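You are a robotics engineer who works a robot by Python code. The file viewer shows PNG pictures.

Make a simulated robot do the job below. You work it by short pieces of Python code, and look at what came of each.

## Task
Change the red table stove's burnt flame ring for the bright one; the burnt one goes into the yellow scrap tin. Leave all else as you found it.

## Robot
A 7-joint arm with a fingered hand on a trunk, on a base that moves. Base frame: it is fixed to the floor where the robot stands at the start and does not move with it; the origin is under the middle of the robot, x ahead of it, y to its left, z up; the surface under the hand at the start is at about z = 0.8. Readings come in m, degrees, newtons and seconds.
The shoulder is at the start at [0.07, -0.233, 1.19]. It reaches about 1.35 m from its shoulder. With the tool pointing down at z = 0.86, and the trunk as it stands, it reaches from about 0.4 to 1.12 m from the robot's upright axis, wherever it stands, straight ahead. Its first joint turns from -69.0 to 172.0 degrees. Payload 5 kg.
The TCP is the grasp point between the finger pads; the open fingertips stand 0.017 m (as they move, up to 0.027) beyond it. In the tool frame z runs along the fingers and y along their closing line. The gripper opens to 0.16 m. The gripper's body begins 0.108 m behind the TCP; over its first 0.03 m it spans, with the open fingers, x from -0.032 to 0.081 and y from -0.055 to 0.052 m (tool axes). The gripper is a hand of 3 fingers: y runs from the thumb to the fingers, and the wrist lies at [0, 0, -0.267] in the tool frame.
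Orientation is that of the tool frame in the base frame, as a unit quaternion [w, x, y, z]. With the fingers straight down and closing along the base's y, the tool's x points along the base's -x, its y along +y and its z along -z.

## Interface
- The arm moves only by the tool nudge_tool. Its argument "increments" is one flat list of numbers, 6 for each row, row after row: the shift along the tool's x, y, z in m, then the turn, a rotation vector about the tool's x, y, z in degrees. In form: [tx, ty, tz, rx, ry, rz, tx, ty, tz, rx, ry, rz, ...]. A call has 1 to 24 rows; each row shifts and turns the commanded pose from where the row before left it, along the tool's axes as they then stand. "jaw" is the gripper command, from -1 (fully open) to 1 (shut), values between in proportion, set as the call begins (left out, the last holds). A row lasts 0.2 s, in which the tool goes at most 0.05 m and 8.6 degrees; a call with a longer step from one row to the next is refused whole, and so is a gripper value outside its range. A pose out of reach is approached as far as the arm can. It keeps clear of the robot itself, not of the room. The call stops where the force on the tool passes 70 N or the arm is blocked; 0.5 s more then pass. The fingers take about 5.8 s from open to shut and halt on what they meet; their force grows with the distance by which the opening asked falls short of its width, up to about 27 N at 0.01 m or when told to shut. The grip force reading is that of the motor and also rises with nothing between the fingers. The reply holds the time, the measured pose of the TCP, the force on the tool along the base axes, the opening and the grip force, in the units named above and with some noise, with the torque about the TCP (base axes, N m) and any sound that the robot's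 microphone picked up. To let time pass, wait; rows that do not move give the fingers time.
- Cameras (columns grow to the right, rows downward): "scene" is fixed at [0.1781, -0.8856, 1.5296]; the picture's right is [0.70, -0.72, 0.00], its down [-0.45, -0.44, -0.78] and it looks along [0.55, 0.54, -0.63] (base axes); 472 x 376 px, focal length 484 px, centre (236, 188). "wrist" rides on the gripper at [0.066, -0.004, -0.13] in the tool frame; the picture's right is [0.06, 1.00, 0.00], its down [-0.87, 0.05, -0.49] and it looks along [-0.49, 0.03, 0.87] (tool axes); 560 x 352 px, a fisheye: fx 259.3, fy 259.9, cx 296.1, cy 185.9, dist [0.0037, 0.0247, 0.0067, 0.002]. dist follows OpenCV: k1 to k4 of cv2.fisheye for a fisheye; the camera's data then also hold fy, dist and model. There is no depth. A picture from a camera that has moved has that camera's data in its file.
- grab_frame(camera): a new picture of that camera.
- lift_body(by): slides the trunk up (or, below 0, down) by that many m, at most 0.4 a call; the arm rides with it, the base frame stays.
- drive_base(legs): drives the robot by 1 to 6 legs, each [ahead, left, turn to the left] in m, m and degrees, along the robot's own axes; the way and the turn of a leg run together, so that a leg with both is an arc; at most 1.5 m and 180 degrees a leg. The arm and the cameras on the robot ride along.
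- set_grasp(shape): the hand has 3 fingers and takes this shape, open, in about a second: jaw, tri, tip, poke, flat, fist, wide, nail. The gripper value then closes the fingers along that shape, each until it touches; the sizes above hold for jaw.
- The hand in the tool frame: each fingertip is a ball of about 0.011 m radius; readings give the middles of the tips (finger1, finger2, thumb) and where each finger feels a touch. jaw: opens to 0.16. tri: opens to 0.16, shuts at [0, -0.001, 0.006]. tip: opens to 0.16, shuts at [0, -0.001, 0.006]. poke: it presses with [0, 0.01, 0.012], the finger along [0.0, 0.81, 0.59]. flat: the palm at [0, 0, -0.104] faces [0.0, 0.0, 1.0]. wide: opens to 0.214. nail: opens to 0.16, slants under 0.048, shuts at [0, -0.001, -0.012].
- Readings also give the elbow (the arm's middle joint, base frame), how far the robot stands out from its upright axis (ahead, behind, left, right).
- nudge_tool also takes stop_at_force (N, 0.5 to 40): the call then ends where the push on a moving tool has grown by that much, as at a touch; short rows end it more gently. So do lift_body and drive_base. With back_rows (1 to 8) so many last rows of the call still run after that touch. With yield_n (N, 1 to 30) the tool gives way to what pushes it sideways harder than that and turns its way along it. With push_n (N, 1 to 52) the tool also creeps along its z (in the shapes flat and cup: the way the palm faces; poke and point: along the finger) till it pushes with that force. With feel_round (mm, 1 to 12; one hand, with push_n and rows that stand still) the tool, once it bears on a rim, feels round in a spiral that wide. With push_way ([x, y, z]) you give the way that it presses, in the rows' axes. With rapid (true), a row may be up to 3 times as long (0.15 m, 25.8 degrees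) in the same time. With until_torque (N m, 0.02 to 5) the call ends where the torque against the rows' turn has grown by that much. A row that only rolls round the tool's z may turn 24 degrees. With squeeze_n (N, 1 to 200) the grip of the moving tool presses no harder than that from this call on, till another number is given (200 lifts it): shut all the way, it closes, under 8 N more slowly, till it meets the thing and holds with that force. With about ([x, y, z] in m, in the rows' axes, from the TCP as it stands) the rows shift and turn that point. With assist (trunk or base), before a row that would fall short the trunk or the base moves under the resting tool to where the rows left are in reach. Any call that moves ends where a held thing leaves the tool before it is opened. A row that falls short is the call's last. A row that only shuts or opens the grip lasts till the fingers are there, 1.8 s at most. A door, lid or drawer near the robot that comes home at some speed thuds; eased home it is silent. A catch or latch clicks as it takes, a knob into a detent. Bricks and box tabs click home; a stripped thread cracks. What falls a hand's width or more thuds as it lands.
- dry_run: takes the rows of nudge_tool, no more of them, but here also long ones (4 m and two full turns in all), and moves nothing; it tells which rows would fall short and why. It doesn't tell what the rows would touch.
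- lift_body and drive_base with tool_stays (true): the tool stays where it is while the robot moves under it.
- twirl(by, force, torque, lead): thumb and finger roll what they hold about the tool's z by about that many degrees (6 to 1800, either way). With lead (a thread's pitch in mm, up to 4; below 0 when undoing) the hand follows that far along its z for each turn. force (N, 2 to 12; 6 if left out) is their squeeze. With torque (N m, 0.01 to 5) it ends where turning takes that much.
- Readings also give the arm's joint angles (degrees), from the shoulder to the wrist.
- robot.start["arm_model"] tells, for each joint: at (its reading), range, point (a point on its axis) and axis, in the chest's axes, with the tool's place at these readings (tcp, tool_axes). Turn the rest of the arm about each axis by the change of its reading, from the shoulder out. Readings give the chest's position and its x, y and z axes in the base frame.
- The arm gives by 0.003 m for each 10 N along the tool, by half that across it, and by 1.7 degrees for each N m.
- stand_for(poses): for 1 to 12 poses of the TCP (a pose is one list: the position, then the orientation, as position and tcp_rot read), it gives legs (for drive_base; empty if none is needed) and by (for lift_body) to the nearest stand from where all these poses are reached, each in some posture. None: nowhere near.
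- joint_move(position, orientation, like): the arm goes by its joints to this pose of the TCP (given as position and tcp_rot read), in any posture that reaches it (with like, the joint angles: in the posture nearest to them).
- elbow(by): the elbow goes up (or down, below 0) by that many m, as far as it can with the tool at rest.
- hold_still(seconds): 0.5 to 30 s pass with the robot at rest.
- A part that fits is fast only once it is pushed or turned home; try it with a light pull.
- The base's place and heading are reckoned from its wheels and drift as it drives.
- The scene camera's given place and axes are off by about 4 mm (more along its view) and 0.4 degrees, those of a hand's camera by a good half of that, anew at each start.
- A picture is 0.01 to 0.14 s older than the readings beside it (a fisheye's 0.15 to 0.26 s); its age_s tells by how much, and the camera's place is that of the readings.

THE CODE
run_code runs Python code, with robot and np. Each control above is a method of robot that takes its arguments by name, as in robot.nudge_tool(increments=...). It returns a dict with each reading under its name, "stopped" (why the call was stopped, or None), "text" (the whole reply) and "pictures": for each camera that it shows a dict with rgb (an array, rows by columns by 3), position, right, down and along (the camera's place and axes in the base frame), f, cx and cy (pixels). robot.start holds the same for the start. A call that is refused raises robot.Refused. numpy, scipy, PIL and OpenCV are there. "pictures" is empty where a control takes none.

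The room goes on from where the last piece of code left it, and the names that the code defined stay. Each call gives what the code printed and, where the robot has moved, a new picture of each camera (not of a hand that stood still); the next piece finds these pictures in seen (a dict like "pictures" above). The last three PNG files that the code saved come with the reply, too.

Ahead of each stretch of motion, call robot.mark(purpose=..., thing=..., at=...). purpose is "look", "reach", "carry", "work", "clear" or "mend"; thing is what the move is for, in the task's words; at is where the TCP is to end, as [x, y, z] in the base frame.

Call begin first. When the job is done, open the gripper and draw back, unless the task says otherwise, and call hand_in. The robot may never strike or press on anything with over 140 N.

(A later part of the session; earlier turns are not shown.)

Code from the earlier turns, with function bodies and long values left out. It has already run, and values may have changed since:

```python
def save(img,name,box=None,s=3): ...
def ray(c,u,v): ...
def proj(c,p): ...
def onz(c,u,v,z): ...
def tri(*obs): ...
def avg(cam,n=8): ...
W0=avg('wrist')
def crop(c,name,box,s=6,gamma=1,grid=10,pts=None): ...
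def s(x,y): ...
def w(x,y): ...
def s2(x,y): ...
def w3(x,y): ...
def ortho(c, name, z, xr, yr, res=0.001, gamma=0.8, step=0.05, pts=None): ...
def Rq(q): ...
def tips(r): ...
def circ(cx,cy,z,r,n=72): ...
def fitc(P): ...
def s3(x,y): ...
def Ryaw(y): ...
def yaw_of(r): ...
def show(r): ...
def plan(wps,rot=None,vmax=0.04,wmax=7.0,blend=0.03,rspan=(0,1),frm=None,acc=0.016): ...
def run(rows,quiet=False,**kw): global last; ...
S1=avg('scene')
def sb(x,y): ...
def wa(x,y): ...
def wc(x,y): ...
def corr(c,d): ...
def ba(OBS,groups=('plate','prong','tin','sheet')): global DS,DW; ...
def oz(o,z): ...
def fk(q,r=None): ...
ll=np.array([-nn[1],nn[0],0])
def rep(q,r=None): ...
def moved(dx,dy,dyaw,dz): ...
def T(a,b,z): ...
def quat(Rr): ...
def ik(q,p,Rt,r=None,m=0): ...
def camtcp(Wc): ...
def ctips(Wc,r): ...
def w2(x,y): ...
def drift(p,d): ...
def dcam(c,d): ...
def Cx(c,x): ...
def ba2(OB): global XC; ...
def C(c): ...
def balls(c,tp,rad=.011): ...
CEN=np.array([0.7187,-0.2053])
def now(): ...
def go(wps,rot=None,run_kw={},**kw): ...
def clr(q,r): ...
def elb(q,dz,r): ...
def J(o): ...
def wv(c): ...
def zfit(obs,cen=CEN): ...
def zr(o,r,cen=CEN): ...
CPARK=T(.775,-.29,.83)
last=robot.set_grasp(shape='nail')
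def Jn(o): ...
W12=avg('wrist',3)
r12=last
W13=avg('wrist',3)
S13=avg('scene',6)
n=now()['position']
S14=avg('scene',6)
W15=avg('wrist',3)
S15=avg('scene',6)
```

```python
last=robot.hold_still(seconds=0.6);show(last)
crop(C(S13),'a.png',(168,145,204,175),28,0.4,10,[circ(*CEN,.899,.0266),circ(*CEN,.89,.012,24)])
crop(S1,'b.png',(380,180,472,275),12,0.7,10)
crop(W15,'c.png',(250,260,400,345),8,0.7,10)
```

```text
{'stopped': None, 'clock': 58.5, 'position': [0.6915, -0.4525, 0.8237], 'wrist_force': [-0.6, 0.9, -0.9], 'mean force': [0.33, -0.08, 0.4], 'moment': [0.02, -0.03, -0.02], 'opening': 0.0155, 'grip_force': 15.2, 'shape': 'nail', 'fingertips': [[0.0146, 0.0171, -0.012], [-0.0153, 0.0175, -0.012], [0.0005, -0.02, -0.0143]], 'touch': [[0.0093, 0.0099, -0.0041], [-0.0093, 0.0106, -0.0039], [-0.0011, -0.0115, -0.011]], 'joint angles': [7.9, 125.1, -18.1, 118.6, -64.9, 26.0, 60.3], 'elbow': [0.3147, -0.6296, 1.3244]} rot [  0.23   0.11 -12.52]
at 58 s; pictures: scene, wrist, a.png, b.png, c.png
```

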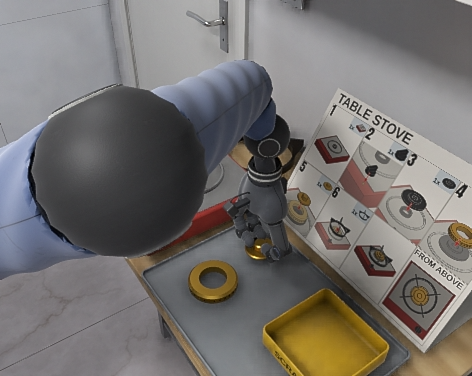

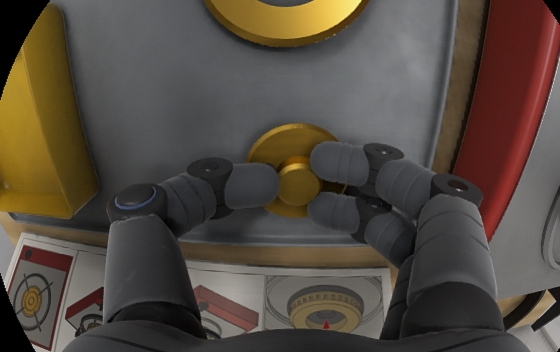

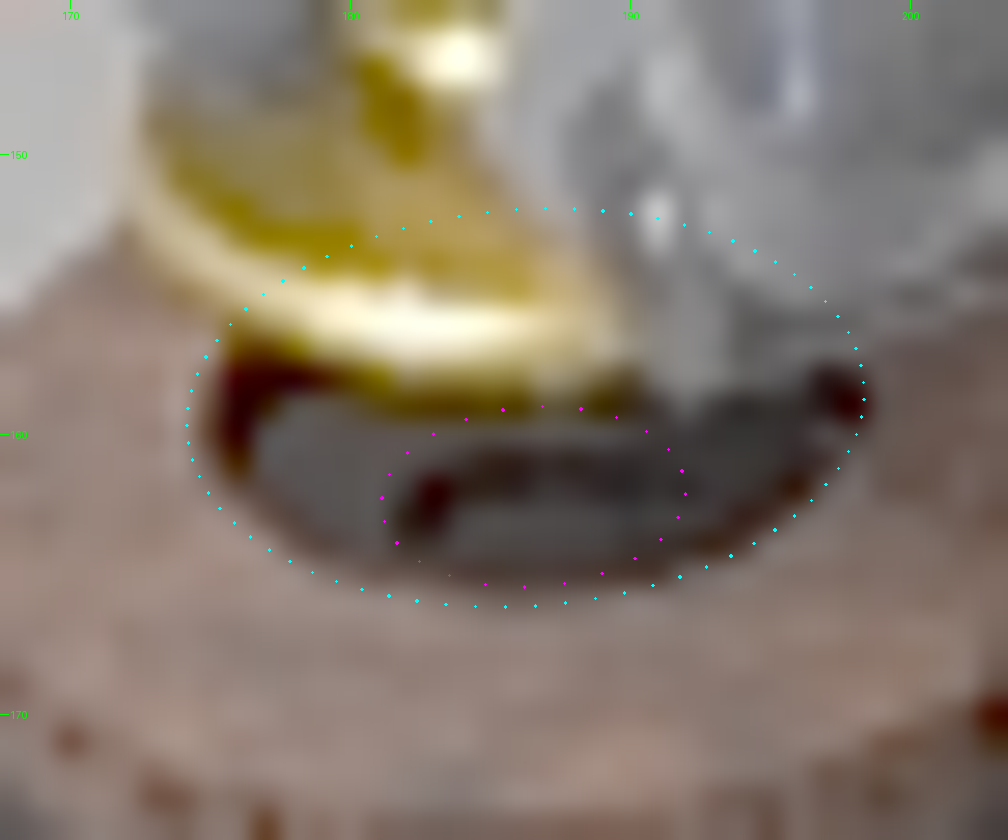

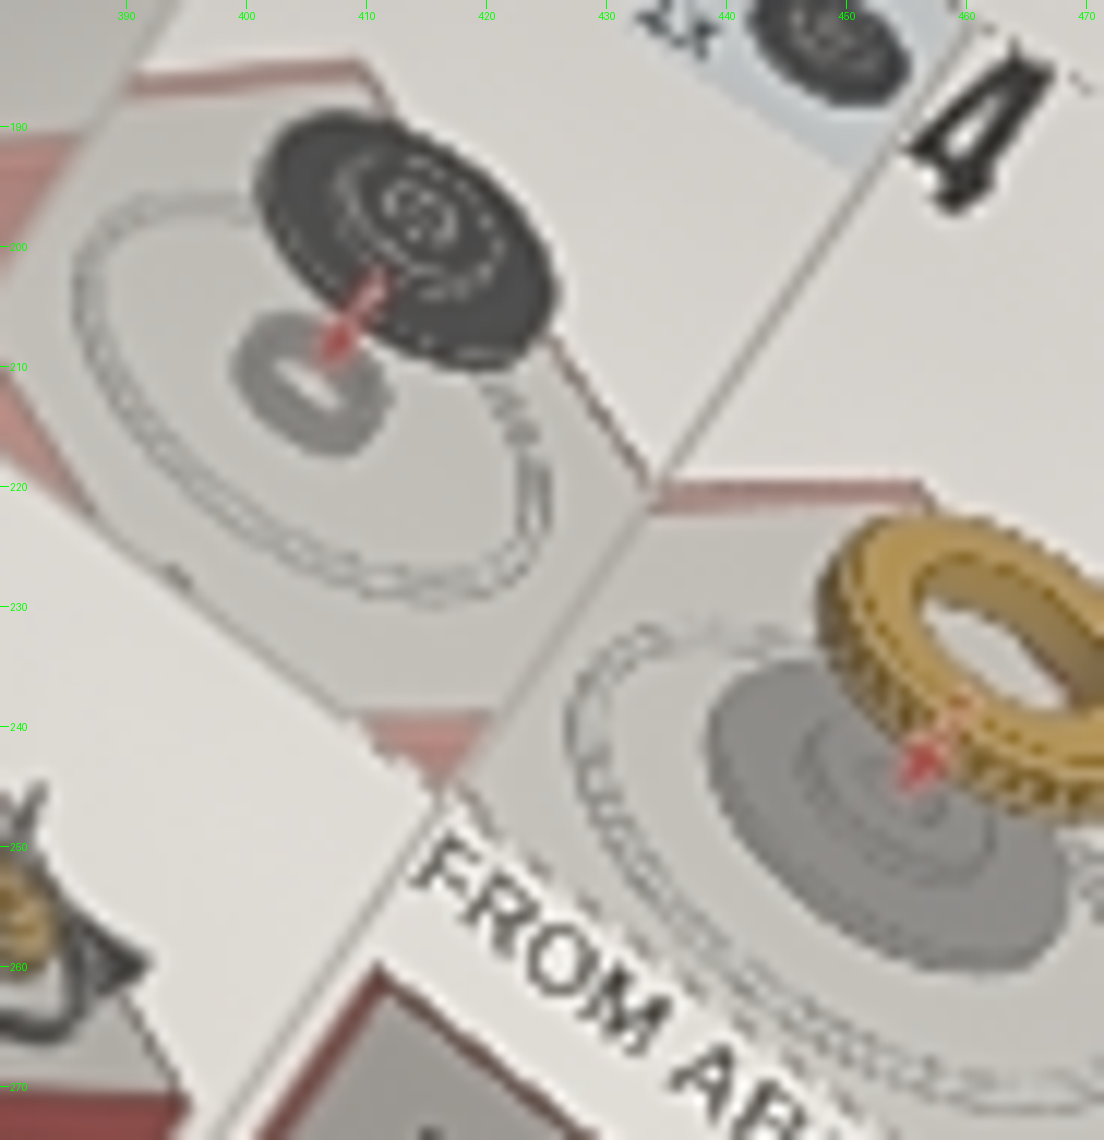

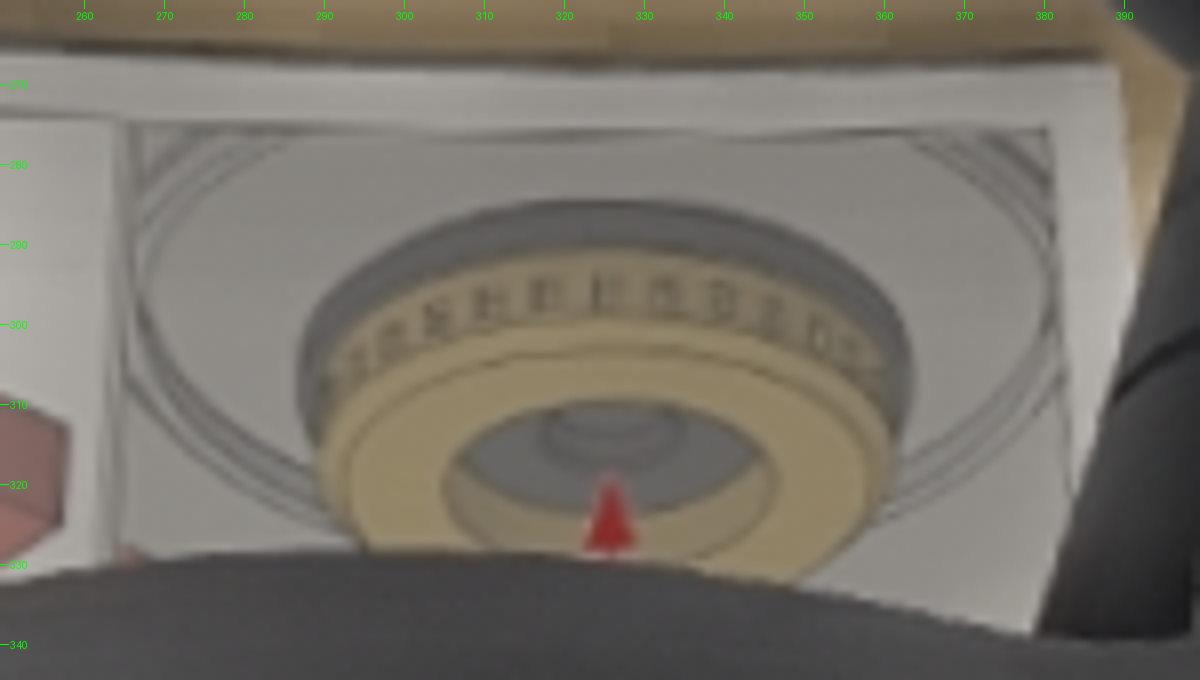

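```python
G_CPARK=now();n=G_CPARK['position']
robot.mark(purpose='clear',thing='burner cap',at=(n+[0,0,.03]).round(4).tolist())
run([[0]*6]*2+[[0,0,-d,0,0,0] for d in (.001,.003,.006,.009,.007)],jaw=Jn(0.03))
W16=avg('wrist',3);S16=avg('scene',6);r16=last
crop(C(W16),'a.png',(200,70,400,250),5,0.7,10)
robot.mark(purpose='reach',thing='burnt flame ring',at=[*CEN,0.898])
go([T(.772,-.275,.945),[*(CEN-0.001*ll[:2]),.945]],-12.7,dict(jaw=Jn(0.112)),vmax=0.02,acc=0.008,blend=.05)
W17=avg('wrist',4);S17=avg('scene',6);r17=last
crop(C(W17),'b.png',(170,40,430,240),5,0.6,10,[circ(*CEN,.899,.0266),circ(*CEN,.895,.047),circ(*CEN,.887,.011,24)])
crop(C(S17),'c.png',(130,100,310,310),6,0.7,10)
```

```text
{'stopped': None, 'clock': 61.1, 'position': [0.6922, -0.4515, 0.8519], 'wrist_force': [-0.1, 0.5, 0.3], 'moment': [-0.01, -0.07, 0.01], 'opening': 0.0299, 'grip_force': 0.1, 'shape': 'nail', 'fingertips': [[0.0147, 0.0253, -0.0125], [-0.0154, 0.0263, -0.0112], [-0.0001, -0.026, -0.0133]], 'joint angles': [8.8, 126.6, -17.3, 117.8, -66.1, 28.4, 59.5], 'elbow': [0.3078, -0.6204, 1.3373], "joints allow a turn about the tool's z of": [110.0, -240.0]} rot [  0.11   0.   -12.52]
{'stopped': None, 'clock': 65.0, 'position': [0.7173, -0.2031, 0.9458], 'wrist_force': [0.2, -0.8, -0.3], 'moment': [0.01, 0.06, 0.0], 'opening': 0.1081, 'grip_force': 0.0, 'shape': 'nail', 'fingertips': [[0.0143, 0.0678, 0.0058], [-0.0157, 0.0661, 0.0052], [-0.0001, -0.068, 0.0041]], 'joint angles': [-11.7, 136.6, 17.4, 118.8, -64.9, 38.7, 84.1], 'elbow': [0.3983, -0.498, 1.4076], "joints allow a turn about the tool's z of": [90.0, -260.0]} rot [ -0.23   0.11 -12.63]
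  cam tcp [ 0.7192 -0.2051  0.9448] [ -0.22  -0.11 -12.47]
at 65 s; pictures: scene, wrist, a.png, b.png, c.png
```

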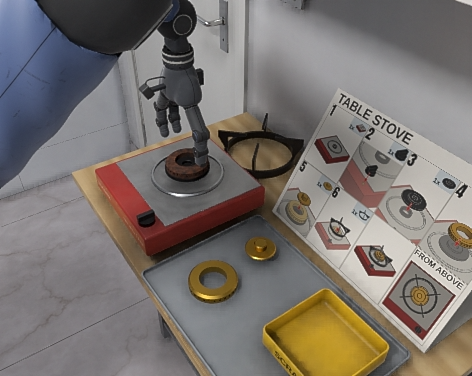

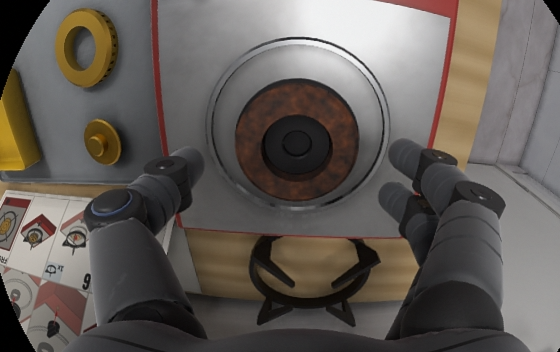

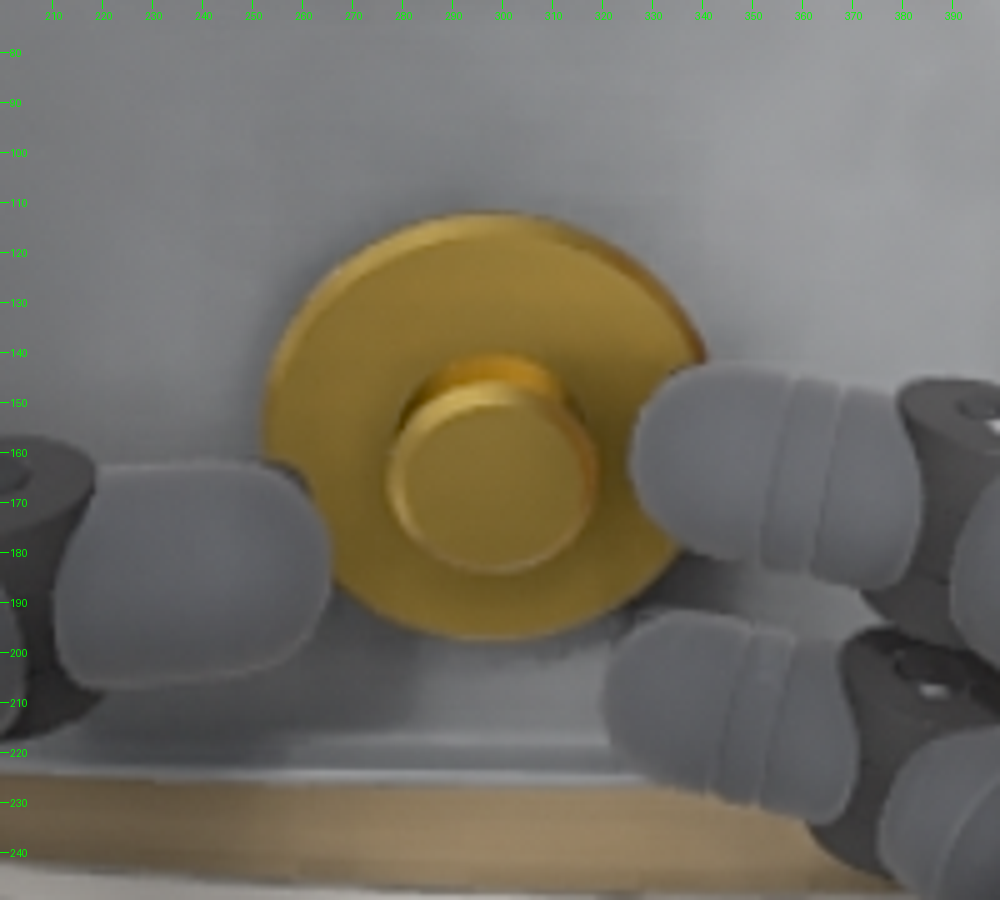

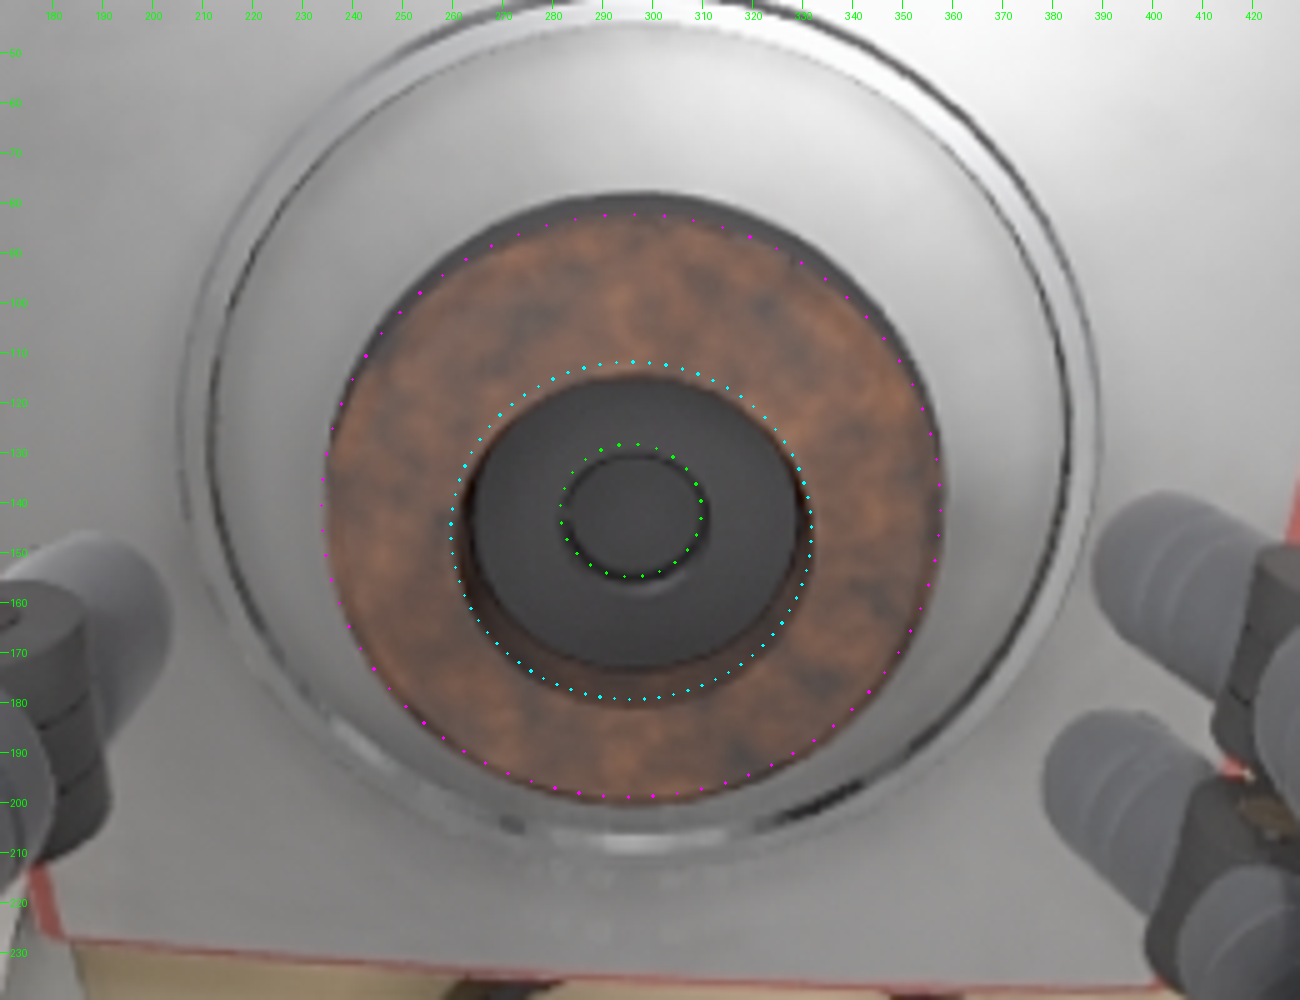

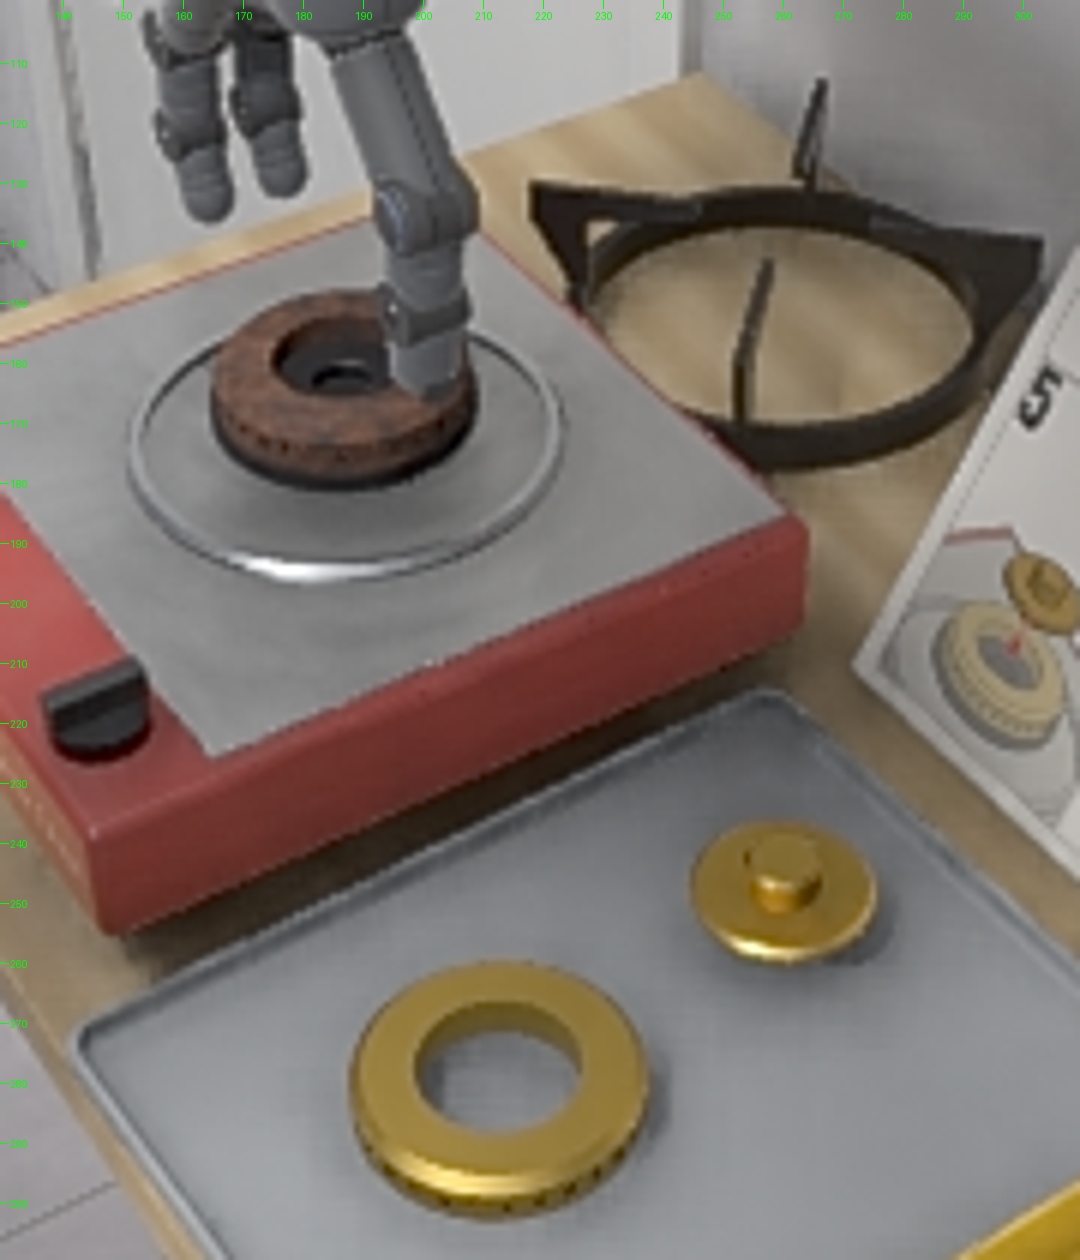

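```python
go([[.7192,-.2058,.897]],-12.7,vmax=0.012,acc=0.006)
run(np.zeros((1,6)),jaw=1,squeeze_n=20);G_RING=now();print(G_RING)
W18=avg('wrist',4);r18=last
if None not in last.get('touch',[None]) and last['opening']>0.085:
    TIN=T(.7335,-.5245,.817)
    robot.mark(purpose='carry',thing='burnt flame ring',at=TIN.round(4).tolist())
    run([[0,0,-d,0,0,0] for d in (.002,.004,.006,.008,.009,.008,.005)]);print(now())
W19=avg('wrist',4);S19=avg('scene',6);r19=last
crop(C(W18),'a.png',(170,60,430,260),5,0.6,10)
crop(C(W19),'b.png',(170,60,430,260),5,0.6,10)
crop(C(S19),'c.png',(140,100,240,200),10,0.6,10)
```

```text
{'stopped': None, 'clock': 66.5, 'position': [0.7165, -0.2052, 0.8951], 'wrist_force': [-0.4, 0.8, 0.2], 'moment': [0.01, -0.02, 0.0], 'opening': 0.1081, 'grip_force': 0.1, 'shape': 'nail', 'fingertips': [[0.0143, 0.0678, 0.0058], [-0.0157, 0.0661, 0.0052], [-0.0001, -0.068, 0.0041]], 'joint angles': [-14.6, 134.5, 16.8, 121.1, -62.6, 33.9, 86.8], 'elbow': [0.4223, -0.5069, 1.3871], "joints allow a turn about the tool's z of": [80.0, -260.0]} rot [ -0.11   0.34 -13.1 ]
  cam tcp [ 0.7175 -0.2055  0.8957] [ -0.14   0.02 -13.05]
{'stopped': None, 'clock': 68.4, 'position': [0.7173, -0.205, 0.8958], 'wrist_force': [0.2, 0.8, 1.3], 'mean force': [0.34, 0.74, 0.45], 'moment': [0.05, 0.01, 0.01], 'opening': 0.0878, 'grip_force': 4.7, 'shape': 'nail', 'fingertips': [[0.0147, 0.0535, 0.0059], [-0.0147, 0.0543, 0.0061], [0.0007, -0.0569, 0.0043]], 'touch': [[0.0137, 0.0472, 0.012], [-0.0137, 0.0476, 0.0118], [-0.0012, -0.0479, 0.0087]], 'joint angles': [-14.6, 134.4, 16.8, 121.1, -62.6, 33.9, 86.8], 'elbow': [0.421, -0.5079, 1.3897], "joints allow a turn about the tool's z of": [80.0, -260.0]} rot [  0.11   0.23 -13.1 ]
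{'position': array([ 0.71871654, -0.20360329,  0.89776356]), 'tcp_rot': [-0.00025637665069197816, 0.11290692691358713, 0.9936054648128356, 0.0003747265827539716]}
{'stopped': None, 'clock': 70.3, 'position': [0.7154, -0.2064, 0.9394], 'wrist_force': [-0.2, -0.3, -2.6], 'moment': [0.02, 0.02, -0.03], 'opening': 0.0843, 'grip_force': 17.3, 'shape': 'nail', 'fingertips': [[0.0143, 0.0517, 0.0065], [-0.0151, 0.0527, 0.0063], [-0.0005, -0.055, 0.0055]], 'touch': [[0.0131, 0.0446, 0.0064], [-0.0131, 0.045, 0.0066], [-0.0021, -0.0465, 0.0042]], 'joint angles': [-11.8, 136.0, 17.2, 119.2, -64.6, 38.2, 84.8], 'elbow': [0.4051, -0.5038, 1.4048], "joints allow a turn about the tool's z of": [90.0, -260.0]} rot [  0.11   0.34 -13.1 ]
{'position': array([ 0.71778712, -0.20566142,  0.94018665]), 'tcp_rot': [-0.0015708532218959344, 0.11302005941245682, 0.9935911174385833, 0.0008306248895497472]}
at 70 s; pictures: scene, wrist, a.png, b.png, c.png
```

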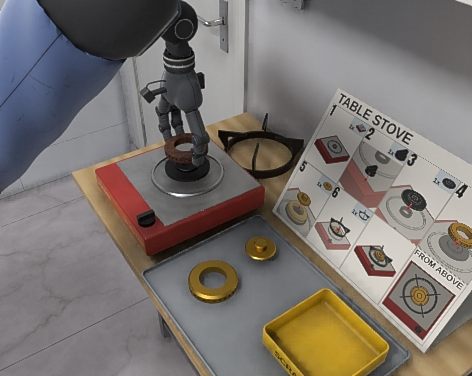

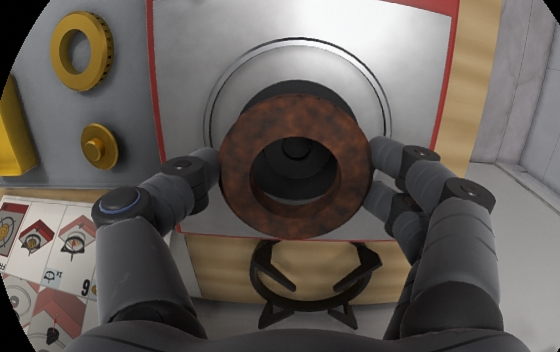

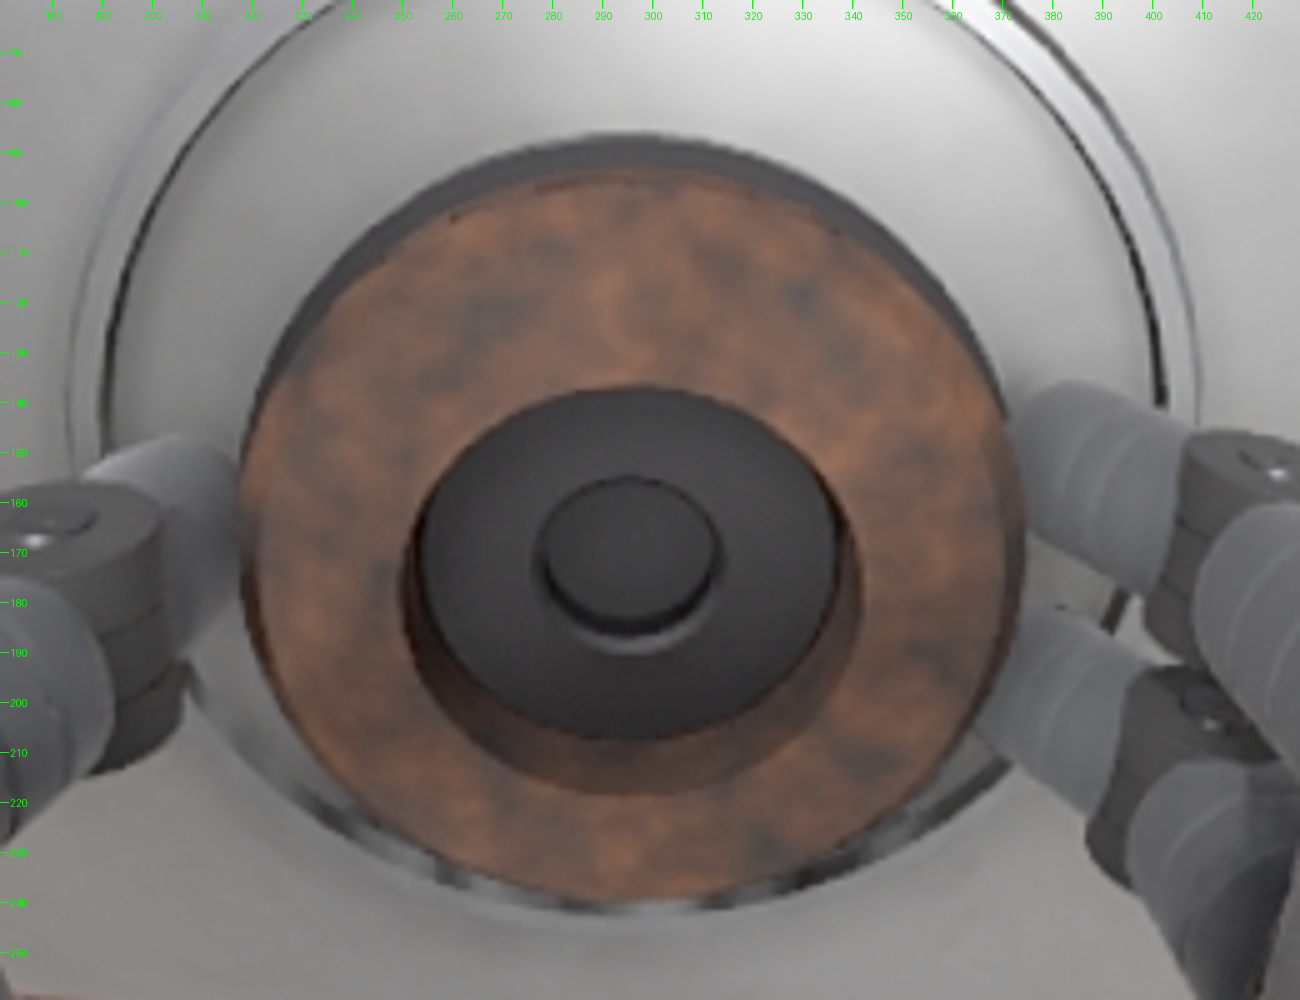

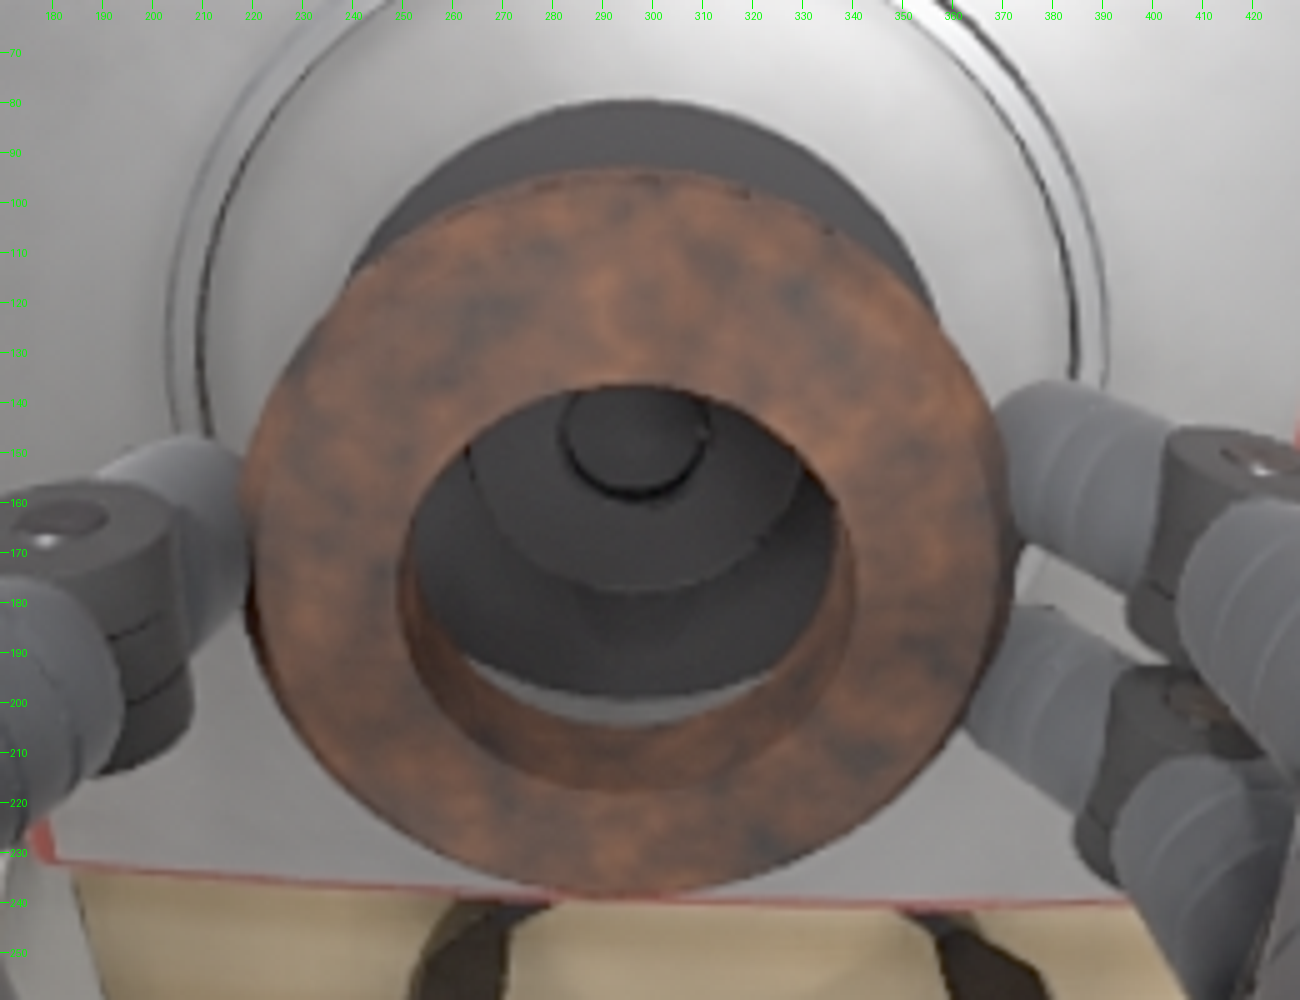

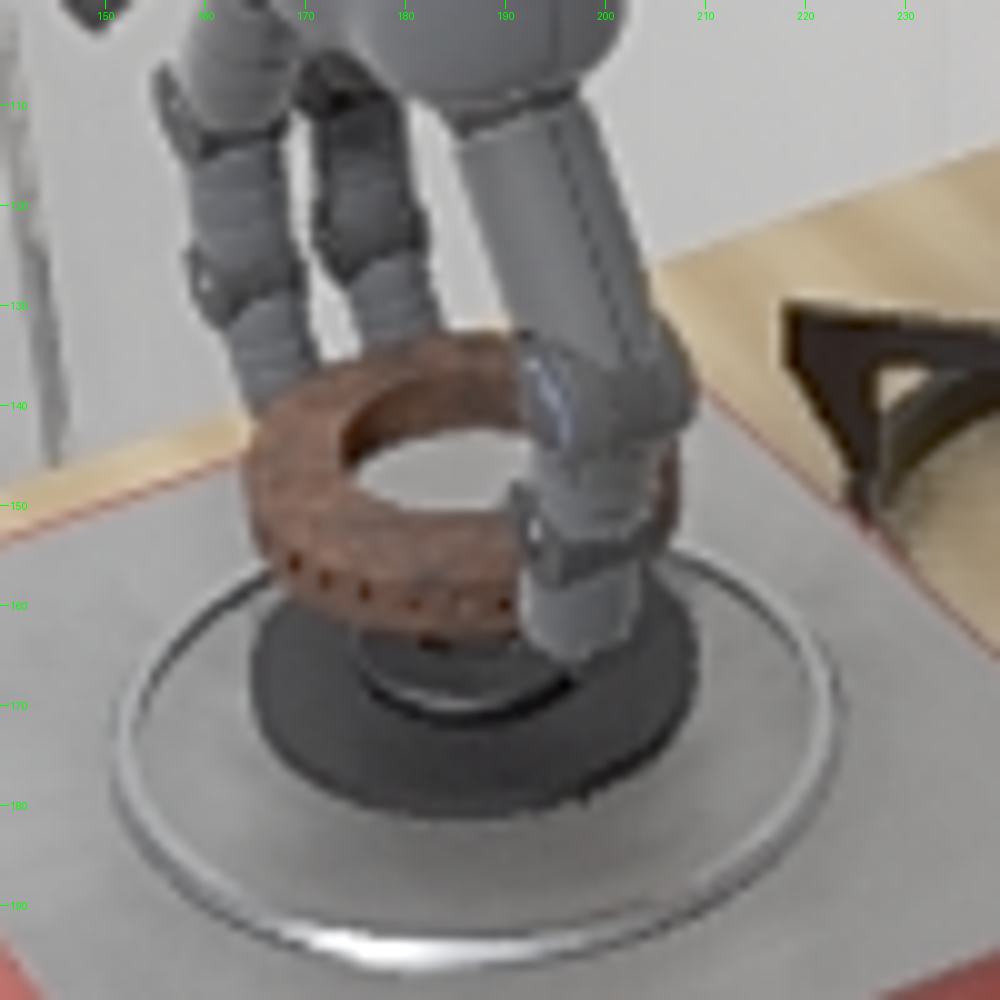

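```python
p,Rt=camtcp(W19);c=C(W19)
for nm,(u,v),x in[('f1 distal',(421,153),.026),('f1 outer',(440,158),.026),('thumb distal',(181,164),.012),('thumb outer',(162,168),.012),('f1 mid',(468,188),.028),('th mid',(117,200),.015)]:
    o=Rt.inv().apply(c['position']-p);d=Rt.inv().apply(ray(c,u,v));print(nm,(o+d*(x-o[0])/d[0]).round(4))
TIN=T(.7325,-.5245,.817);Ry=Ryaw(-56)
TIN=TIN+Ry.apply([0,-.003,0])
fing=[TIN+Ry.apply(np.c_[circ(x,y,0,.012,20)]) for x,y in[(.015,.068),(-.015,.068),(0,-.072)]]+[circ(*TIN,.047)]
ortho(C(W0),'a.png',0.839,(0.49,0.73),(-0.80,-0.55),res=0.0003,pts=fing)
ortho(C(S1),'b.png',0.839,(0.49,0.73),(-0.80,-0.55),res=0.0003,pts=fing)
path=[[*TIN[:2],.93],[*TIN[:2],.87]]
print(TIN,robot.dry_run(increments=[float(x) for x in plan(path+[TIN],-56,rspan=(0,.75)).ravel()])['text'])
q=last['joint angles']
for p in path+[TIN]: q=ik(q,np.array(p),Ry);rep(q)
```

```text
f1 distal [ 0.026   0.063  -0.0176]
f1 outer [ 0.026   0.0724 -0.0223]
thumb distal [ 0.012  -0.0623 -0.0147]
thumb outer [ 0.012  -0.0713 -0.0202]
f1 mid [ 0.028   0.0655 -0.0577]
th mid [ 0.015  -0.0751 -0.057 ]
[ 0.59678261 -0.67438279  0.817     ] every row is in reach
fingertips at the last pose, as now bent (base frame): [[0.634, -0.632, 0.811], [0.651, -0.657, 0.811], [0.554, -0.705, 0.812]]
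[ 33. 130. -40. 105. -81.  32.  70.] tcp [ 0.597 -0.674  0.93 ] [('elb', [0.162, -0.662, 1.315], 'D 0.791 clr 0.238'), ('j5', [0.585, -0.626, 1.277], 'D 0.387 clr 0.128'), ('j6', [0.597, -0.674, 1.197], 'D 0.365 clr 0.199')]
[ 35. 128. -45. 107. -77.  27.  73.] tcp [ 0.597 -0.674  0.87 ] [('elb', [0.166, -0.68, 1.287], 'D 0.784 clr 0.264'), ('j5', [0.584, -0.633, 1.22], 'D 0.386 clr 0.184'), ('j6', [0.597, -0.674, 1.137], 'D 0.365 clr 0.259')]
[ 37. 125. -50. 109. -74.  24.  75.] tcp [ 0.597 -0.674  0.817] [('elb', [0.173, -0.692, 1.263], 'D 0.775 clr 0.284'), ('j5', [0.585, -0.639, 1.17], 'D 0.384 clr 0.233'), ('j6', [0.597, -0.674, 1.084], 'D 0.365 clr 0.312')]
at 70 s; pictures: scene, wrist, a.png, b.png
```

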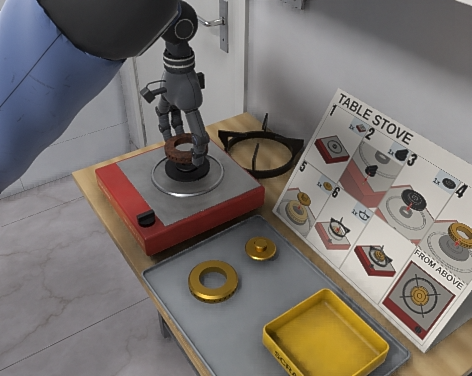

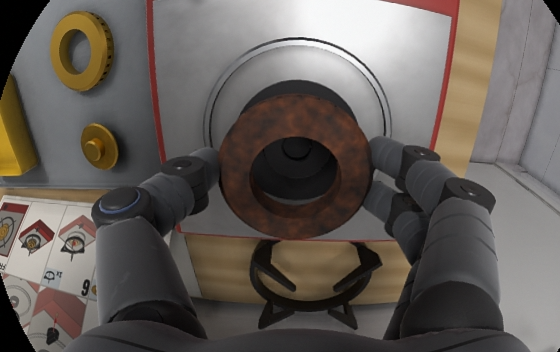

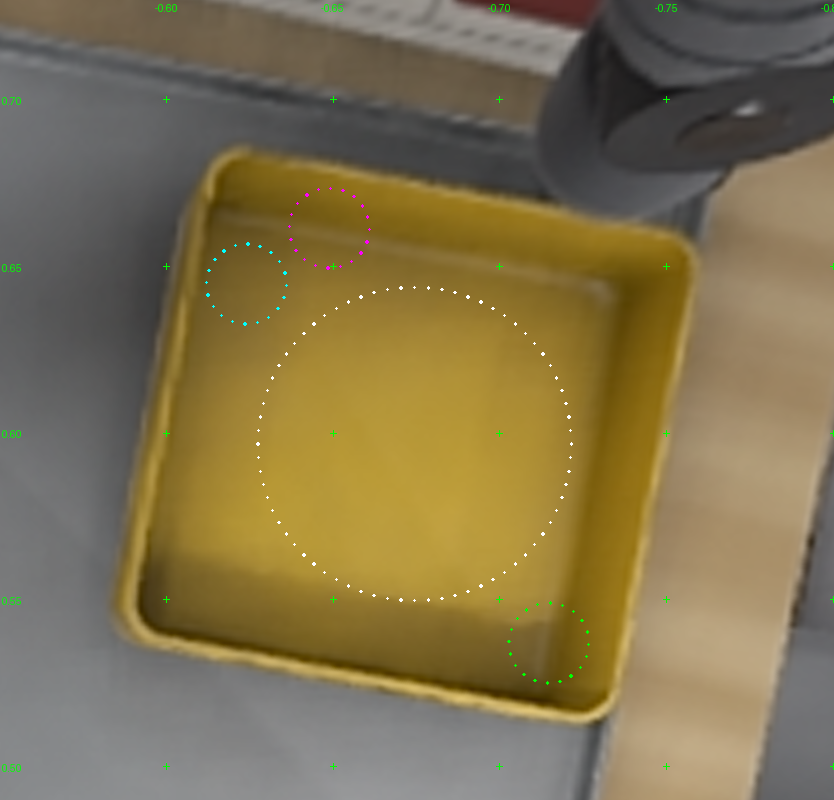

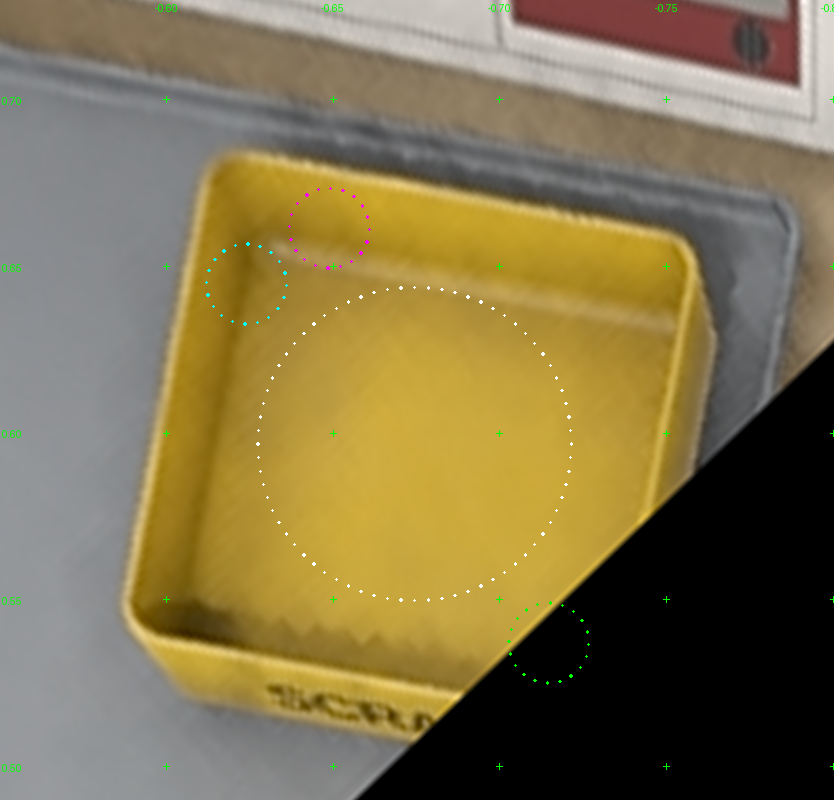

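```python
TIN=TIN+Ry.apply([0,-.002,0])
go([T(.742,-.2,.94),[*TIN[:2],.91],[*TIN[:2],.862]],-56,vmax=0.035,acc=0.01,blend=[.05,.035],rspan=(0,.85))
W20=avg('wrist',3);r20=last
fing=[np.r_[TIN[:2],.84]+Ry.apply(np.c_[circ(x,y,0,.012,20)]) for x,y in[(.015,.068),(-.015,.068),(0,-.072)]]+[circ(*TIN[:2],.84,.047)]
ortho(C(W20),'a.png',0.84,(0.49,0.73),(-0.80,-0.55),res=0.0003,pts=fing)
```

```text
{'stopped': None, 'clock': 74.6, 'position': [0.5919, -0.6756, 0.8599], 'wrist_force': [0.4, 0.4, -2.1], 'moment': [-0.03, 0.01, 0.04], 'opening': 0.0833, 'grip_force': 20.2, 'shape': 'nail', 'fingertips': [[0.0151, 0.0507, 0.0061], [-0.0151, 0.0527, 0.0063], [0.0, -0.0543, 0.0052]], 'touch': [[0.0127, 0.0435, 0.0073], [-0.0141, 0.0449, 0.0062], [-0.0008, -0.0462, 0.0042]], 'joint angles': [30.2, 132.1, -47.3, 109.8, -68.4, 29.7, 75.5], 'elbow': [0.1651, -0.6541, 1.3308], "joints allow a turn about the tool's z of": [100.0, -250.0]} rot [  0.     0.   -55.69]
  cam tcp [ 0.5934 -0.676   0.8592] [ -0.12  -0.1  -55.66]
at 75 s; pictures: scene, wrist, a.png
```

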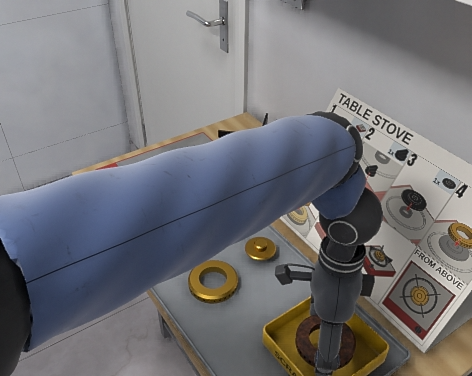

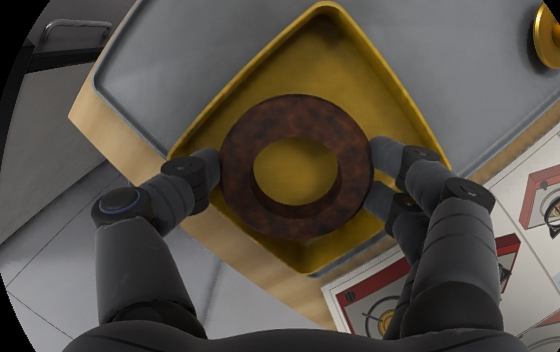

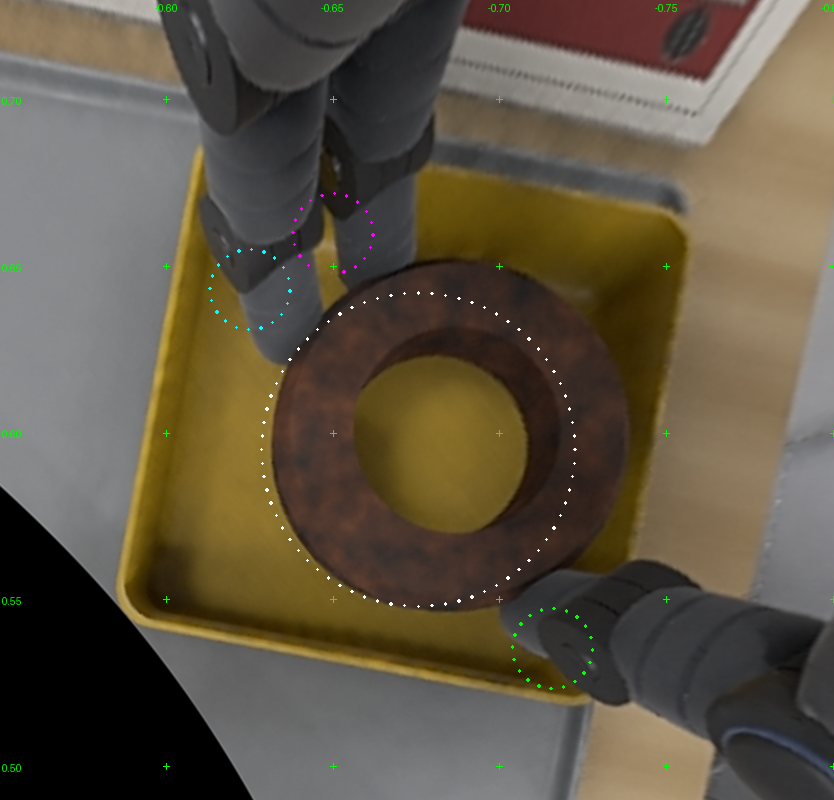

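```python
TIN=np.array([.5998,-.6736,.819])
robot.mark(purpose='carry',thing='burnt flame ring',at=TIN.tolist())
go([[*TIN[:2],.848],[*TIN[:2],.83]],-56,vmax=0.01,acc=0.006,blend=.006)
run([[0,0,.003,0,0,0]]*7,stop_at_force=3.0);print(now())
W21=avg('wrist',3);S21=avg('scene',3)
crop(C(W21),'a.png',(80,0,520,352),3,0.6,20)
```

```text
{'stopped': None, 'clock': 76.0, 'position': [0.6011, -0.6729, 0.8302], 'wrist_force': [0.1, -0.2, -2.5], 'moment': [0.04, 0.0, 0.0], 'opening': 0.0833, 'grip_force': 19.8, 'shape': 'nail', 'fingertips': [[0.0151, 0.0507, 0.0061], [-0.0151, 0.0527, 0.0063], [0.0, -0.0543, 0.0052]], 'touch': [[0.0131, 0.0438, 0.0069], [-0.0139, 0.0454, 0.0059], [-0.0008, -0.0462, 0.0046]], 'joint angles': [30.1, 129.9, -48.5, 109.9, -67.3, 27.4, 77.1], 'elbow': [0.1782, -0.6653, 1.3121], "joints allow a turn about the tool's z of": [90.0, -260.0]} rot [  0.     0.24 -56.21]
  cam tcp [ 0.6015 -0.675   0.8313] [ -0.14   0.05 -56.08]
{'stopped': "stopped in row 3: the force on the tool changed by as much as was asked; the commanded pose now lies on the row's line, as far along as the tool got", 'clock': 77.1, 'position': [0.6007, -0.6732, 0.828], 'wrist_force': [-0.1, 0.3, -0.9], 'moment': [0.05, -0.02, -0.05], 'opening': 0.0831, 'grip_force': 20.1, 'shape': 'nail', 'fingertips': [[0.0151, 0.0507, 0.0061], [-0.0151, 0.0527, 0.0063], [-0.0001, -0.0553, 0.0044]], 'touch': [[0.0138, 0.0451, 0.0077], [-0.0135, 0.045, 0.0064], [-0.0006, -0.0462, 0.0044]], 'joint angles': [30.3, 129.6, -48.7, 110.0, -67.1, 27.1, 77.3], 'elbow': [0.1774, -0.6629, 1.3144], "joints allow a turn about the tool's z of": [90.0, -260.0], 'stopped in row 3': "the force on the tool changed by as much as was asked; the commanded pose now lies on the row's line, as far along as the tool got"}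 rot [  0.12   0.12 -56.21]
{'position': array([ 0.60244878, -0.67593445,  0.82667225]), 'tcp_rot': [0.00032576361043369525, 0.4707147293990528, 0.8822852056367693, -0.0005944067044254481]}
at 77 s; pictures: scene, wrist, a.png
```

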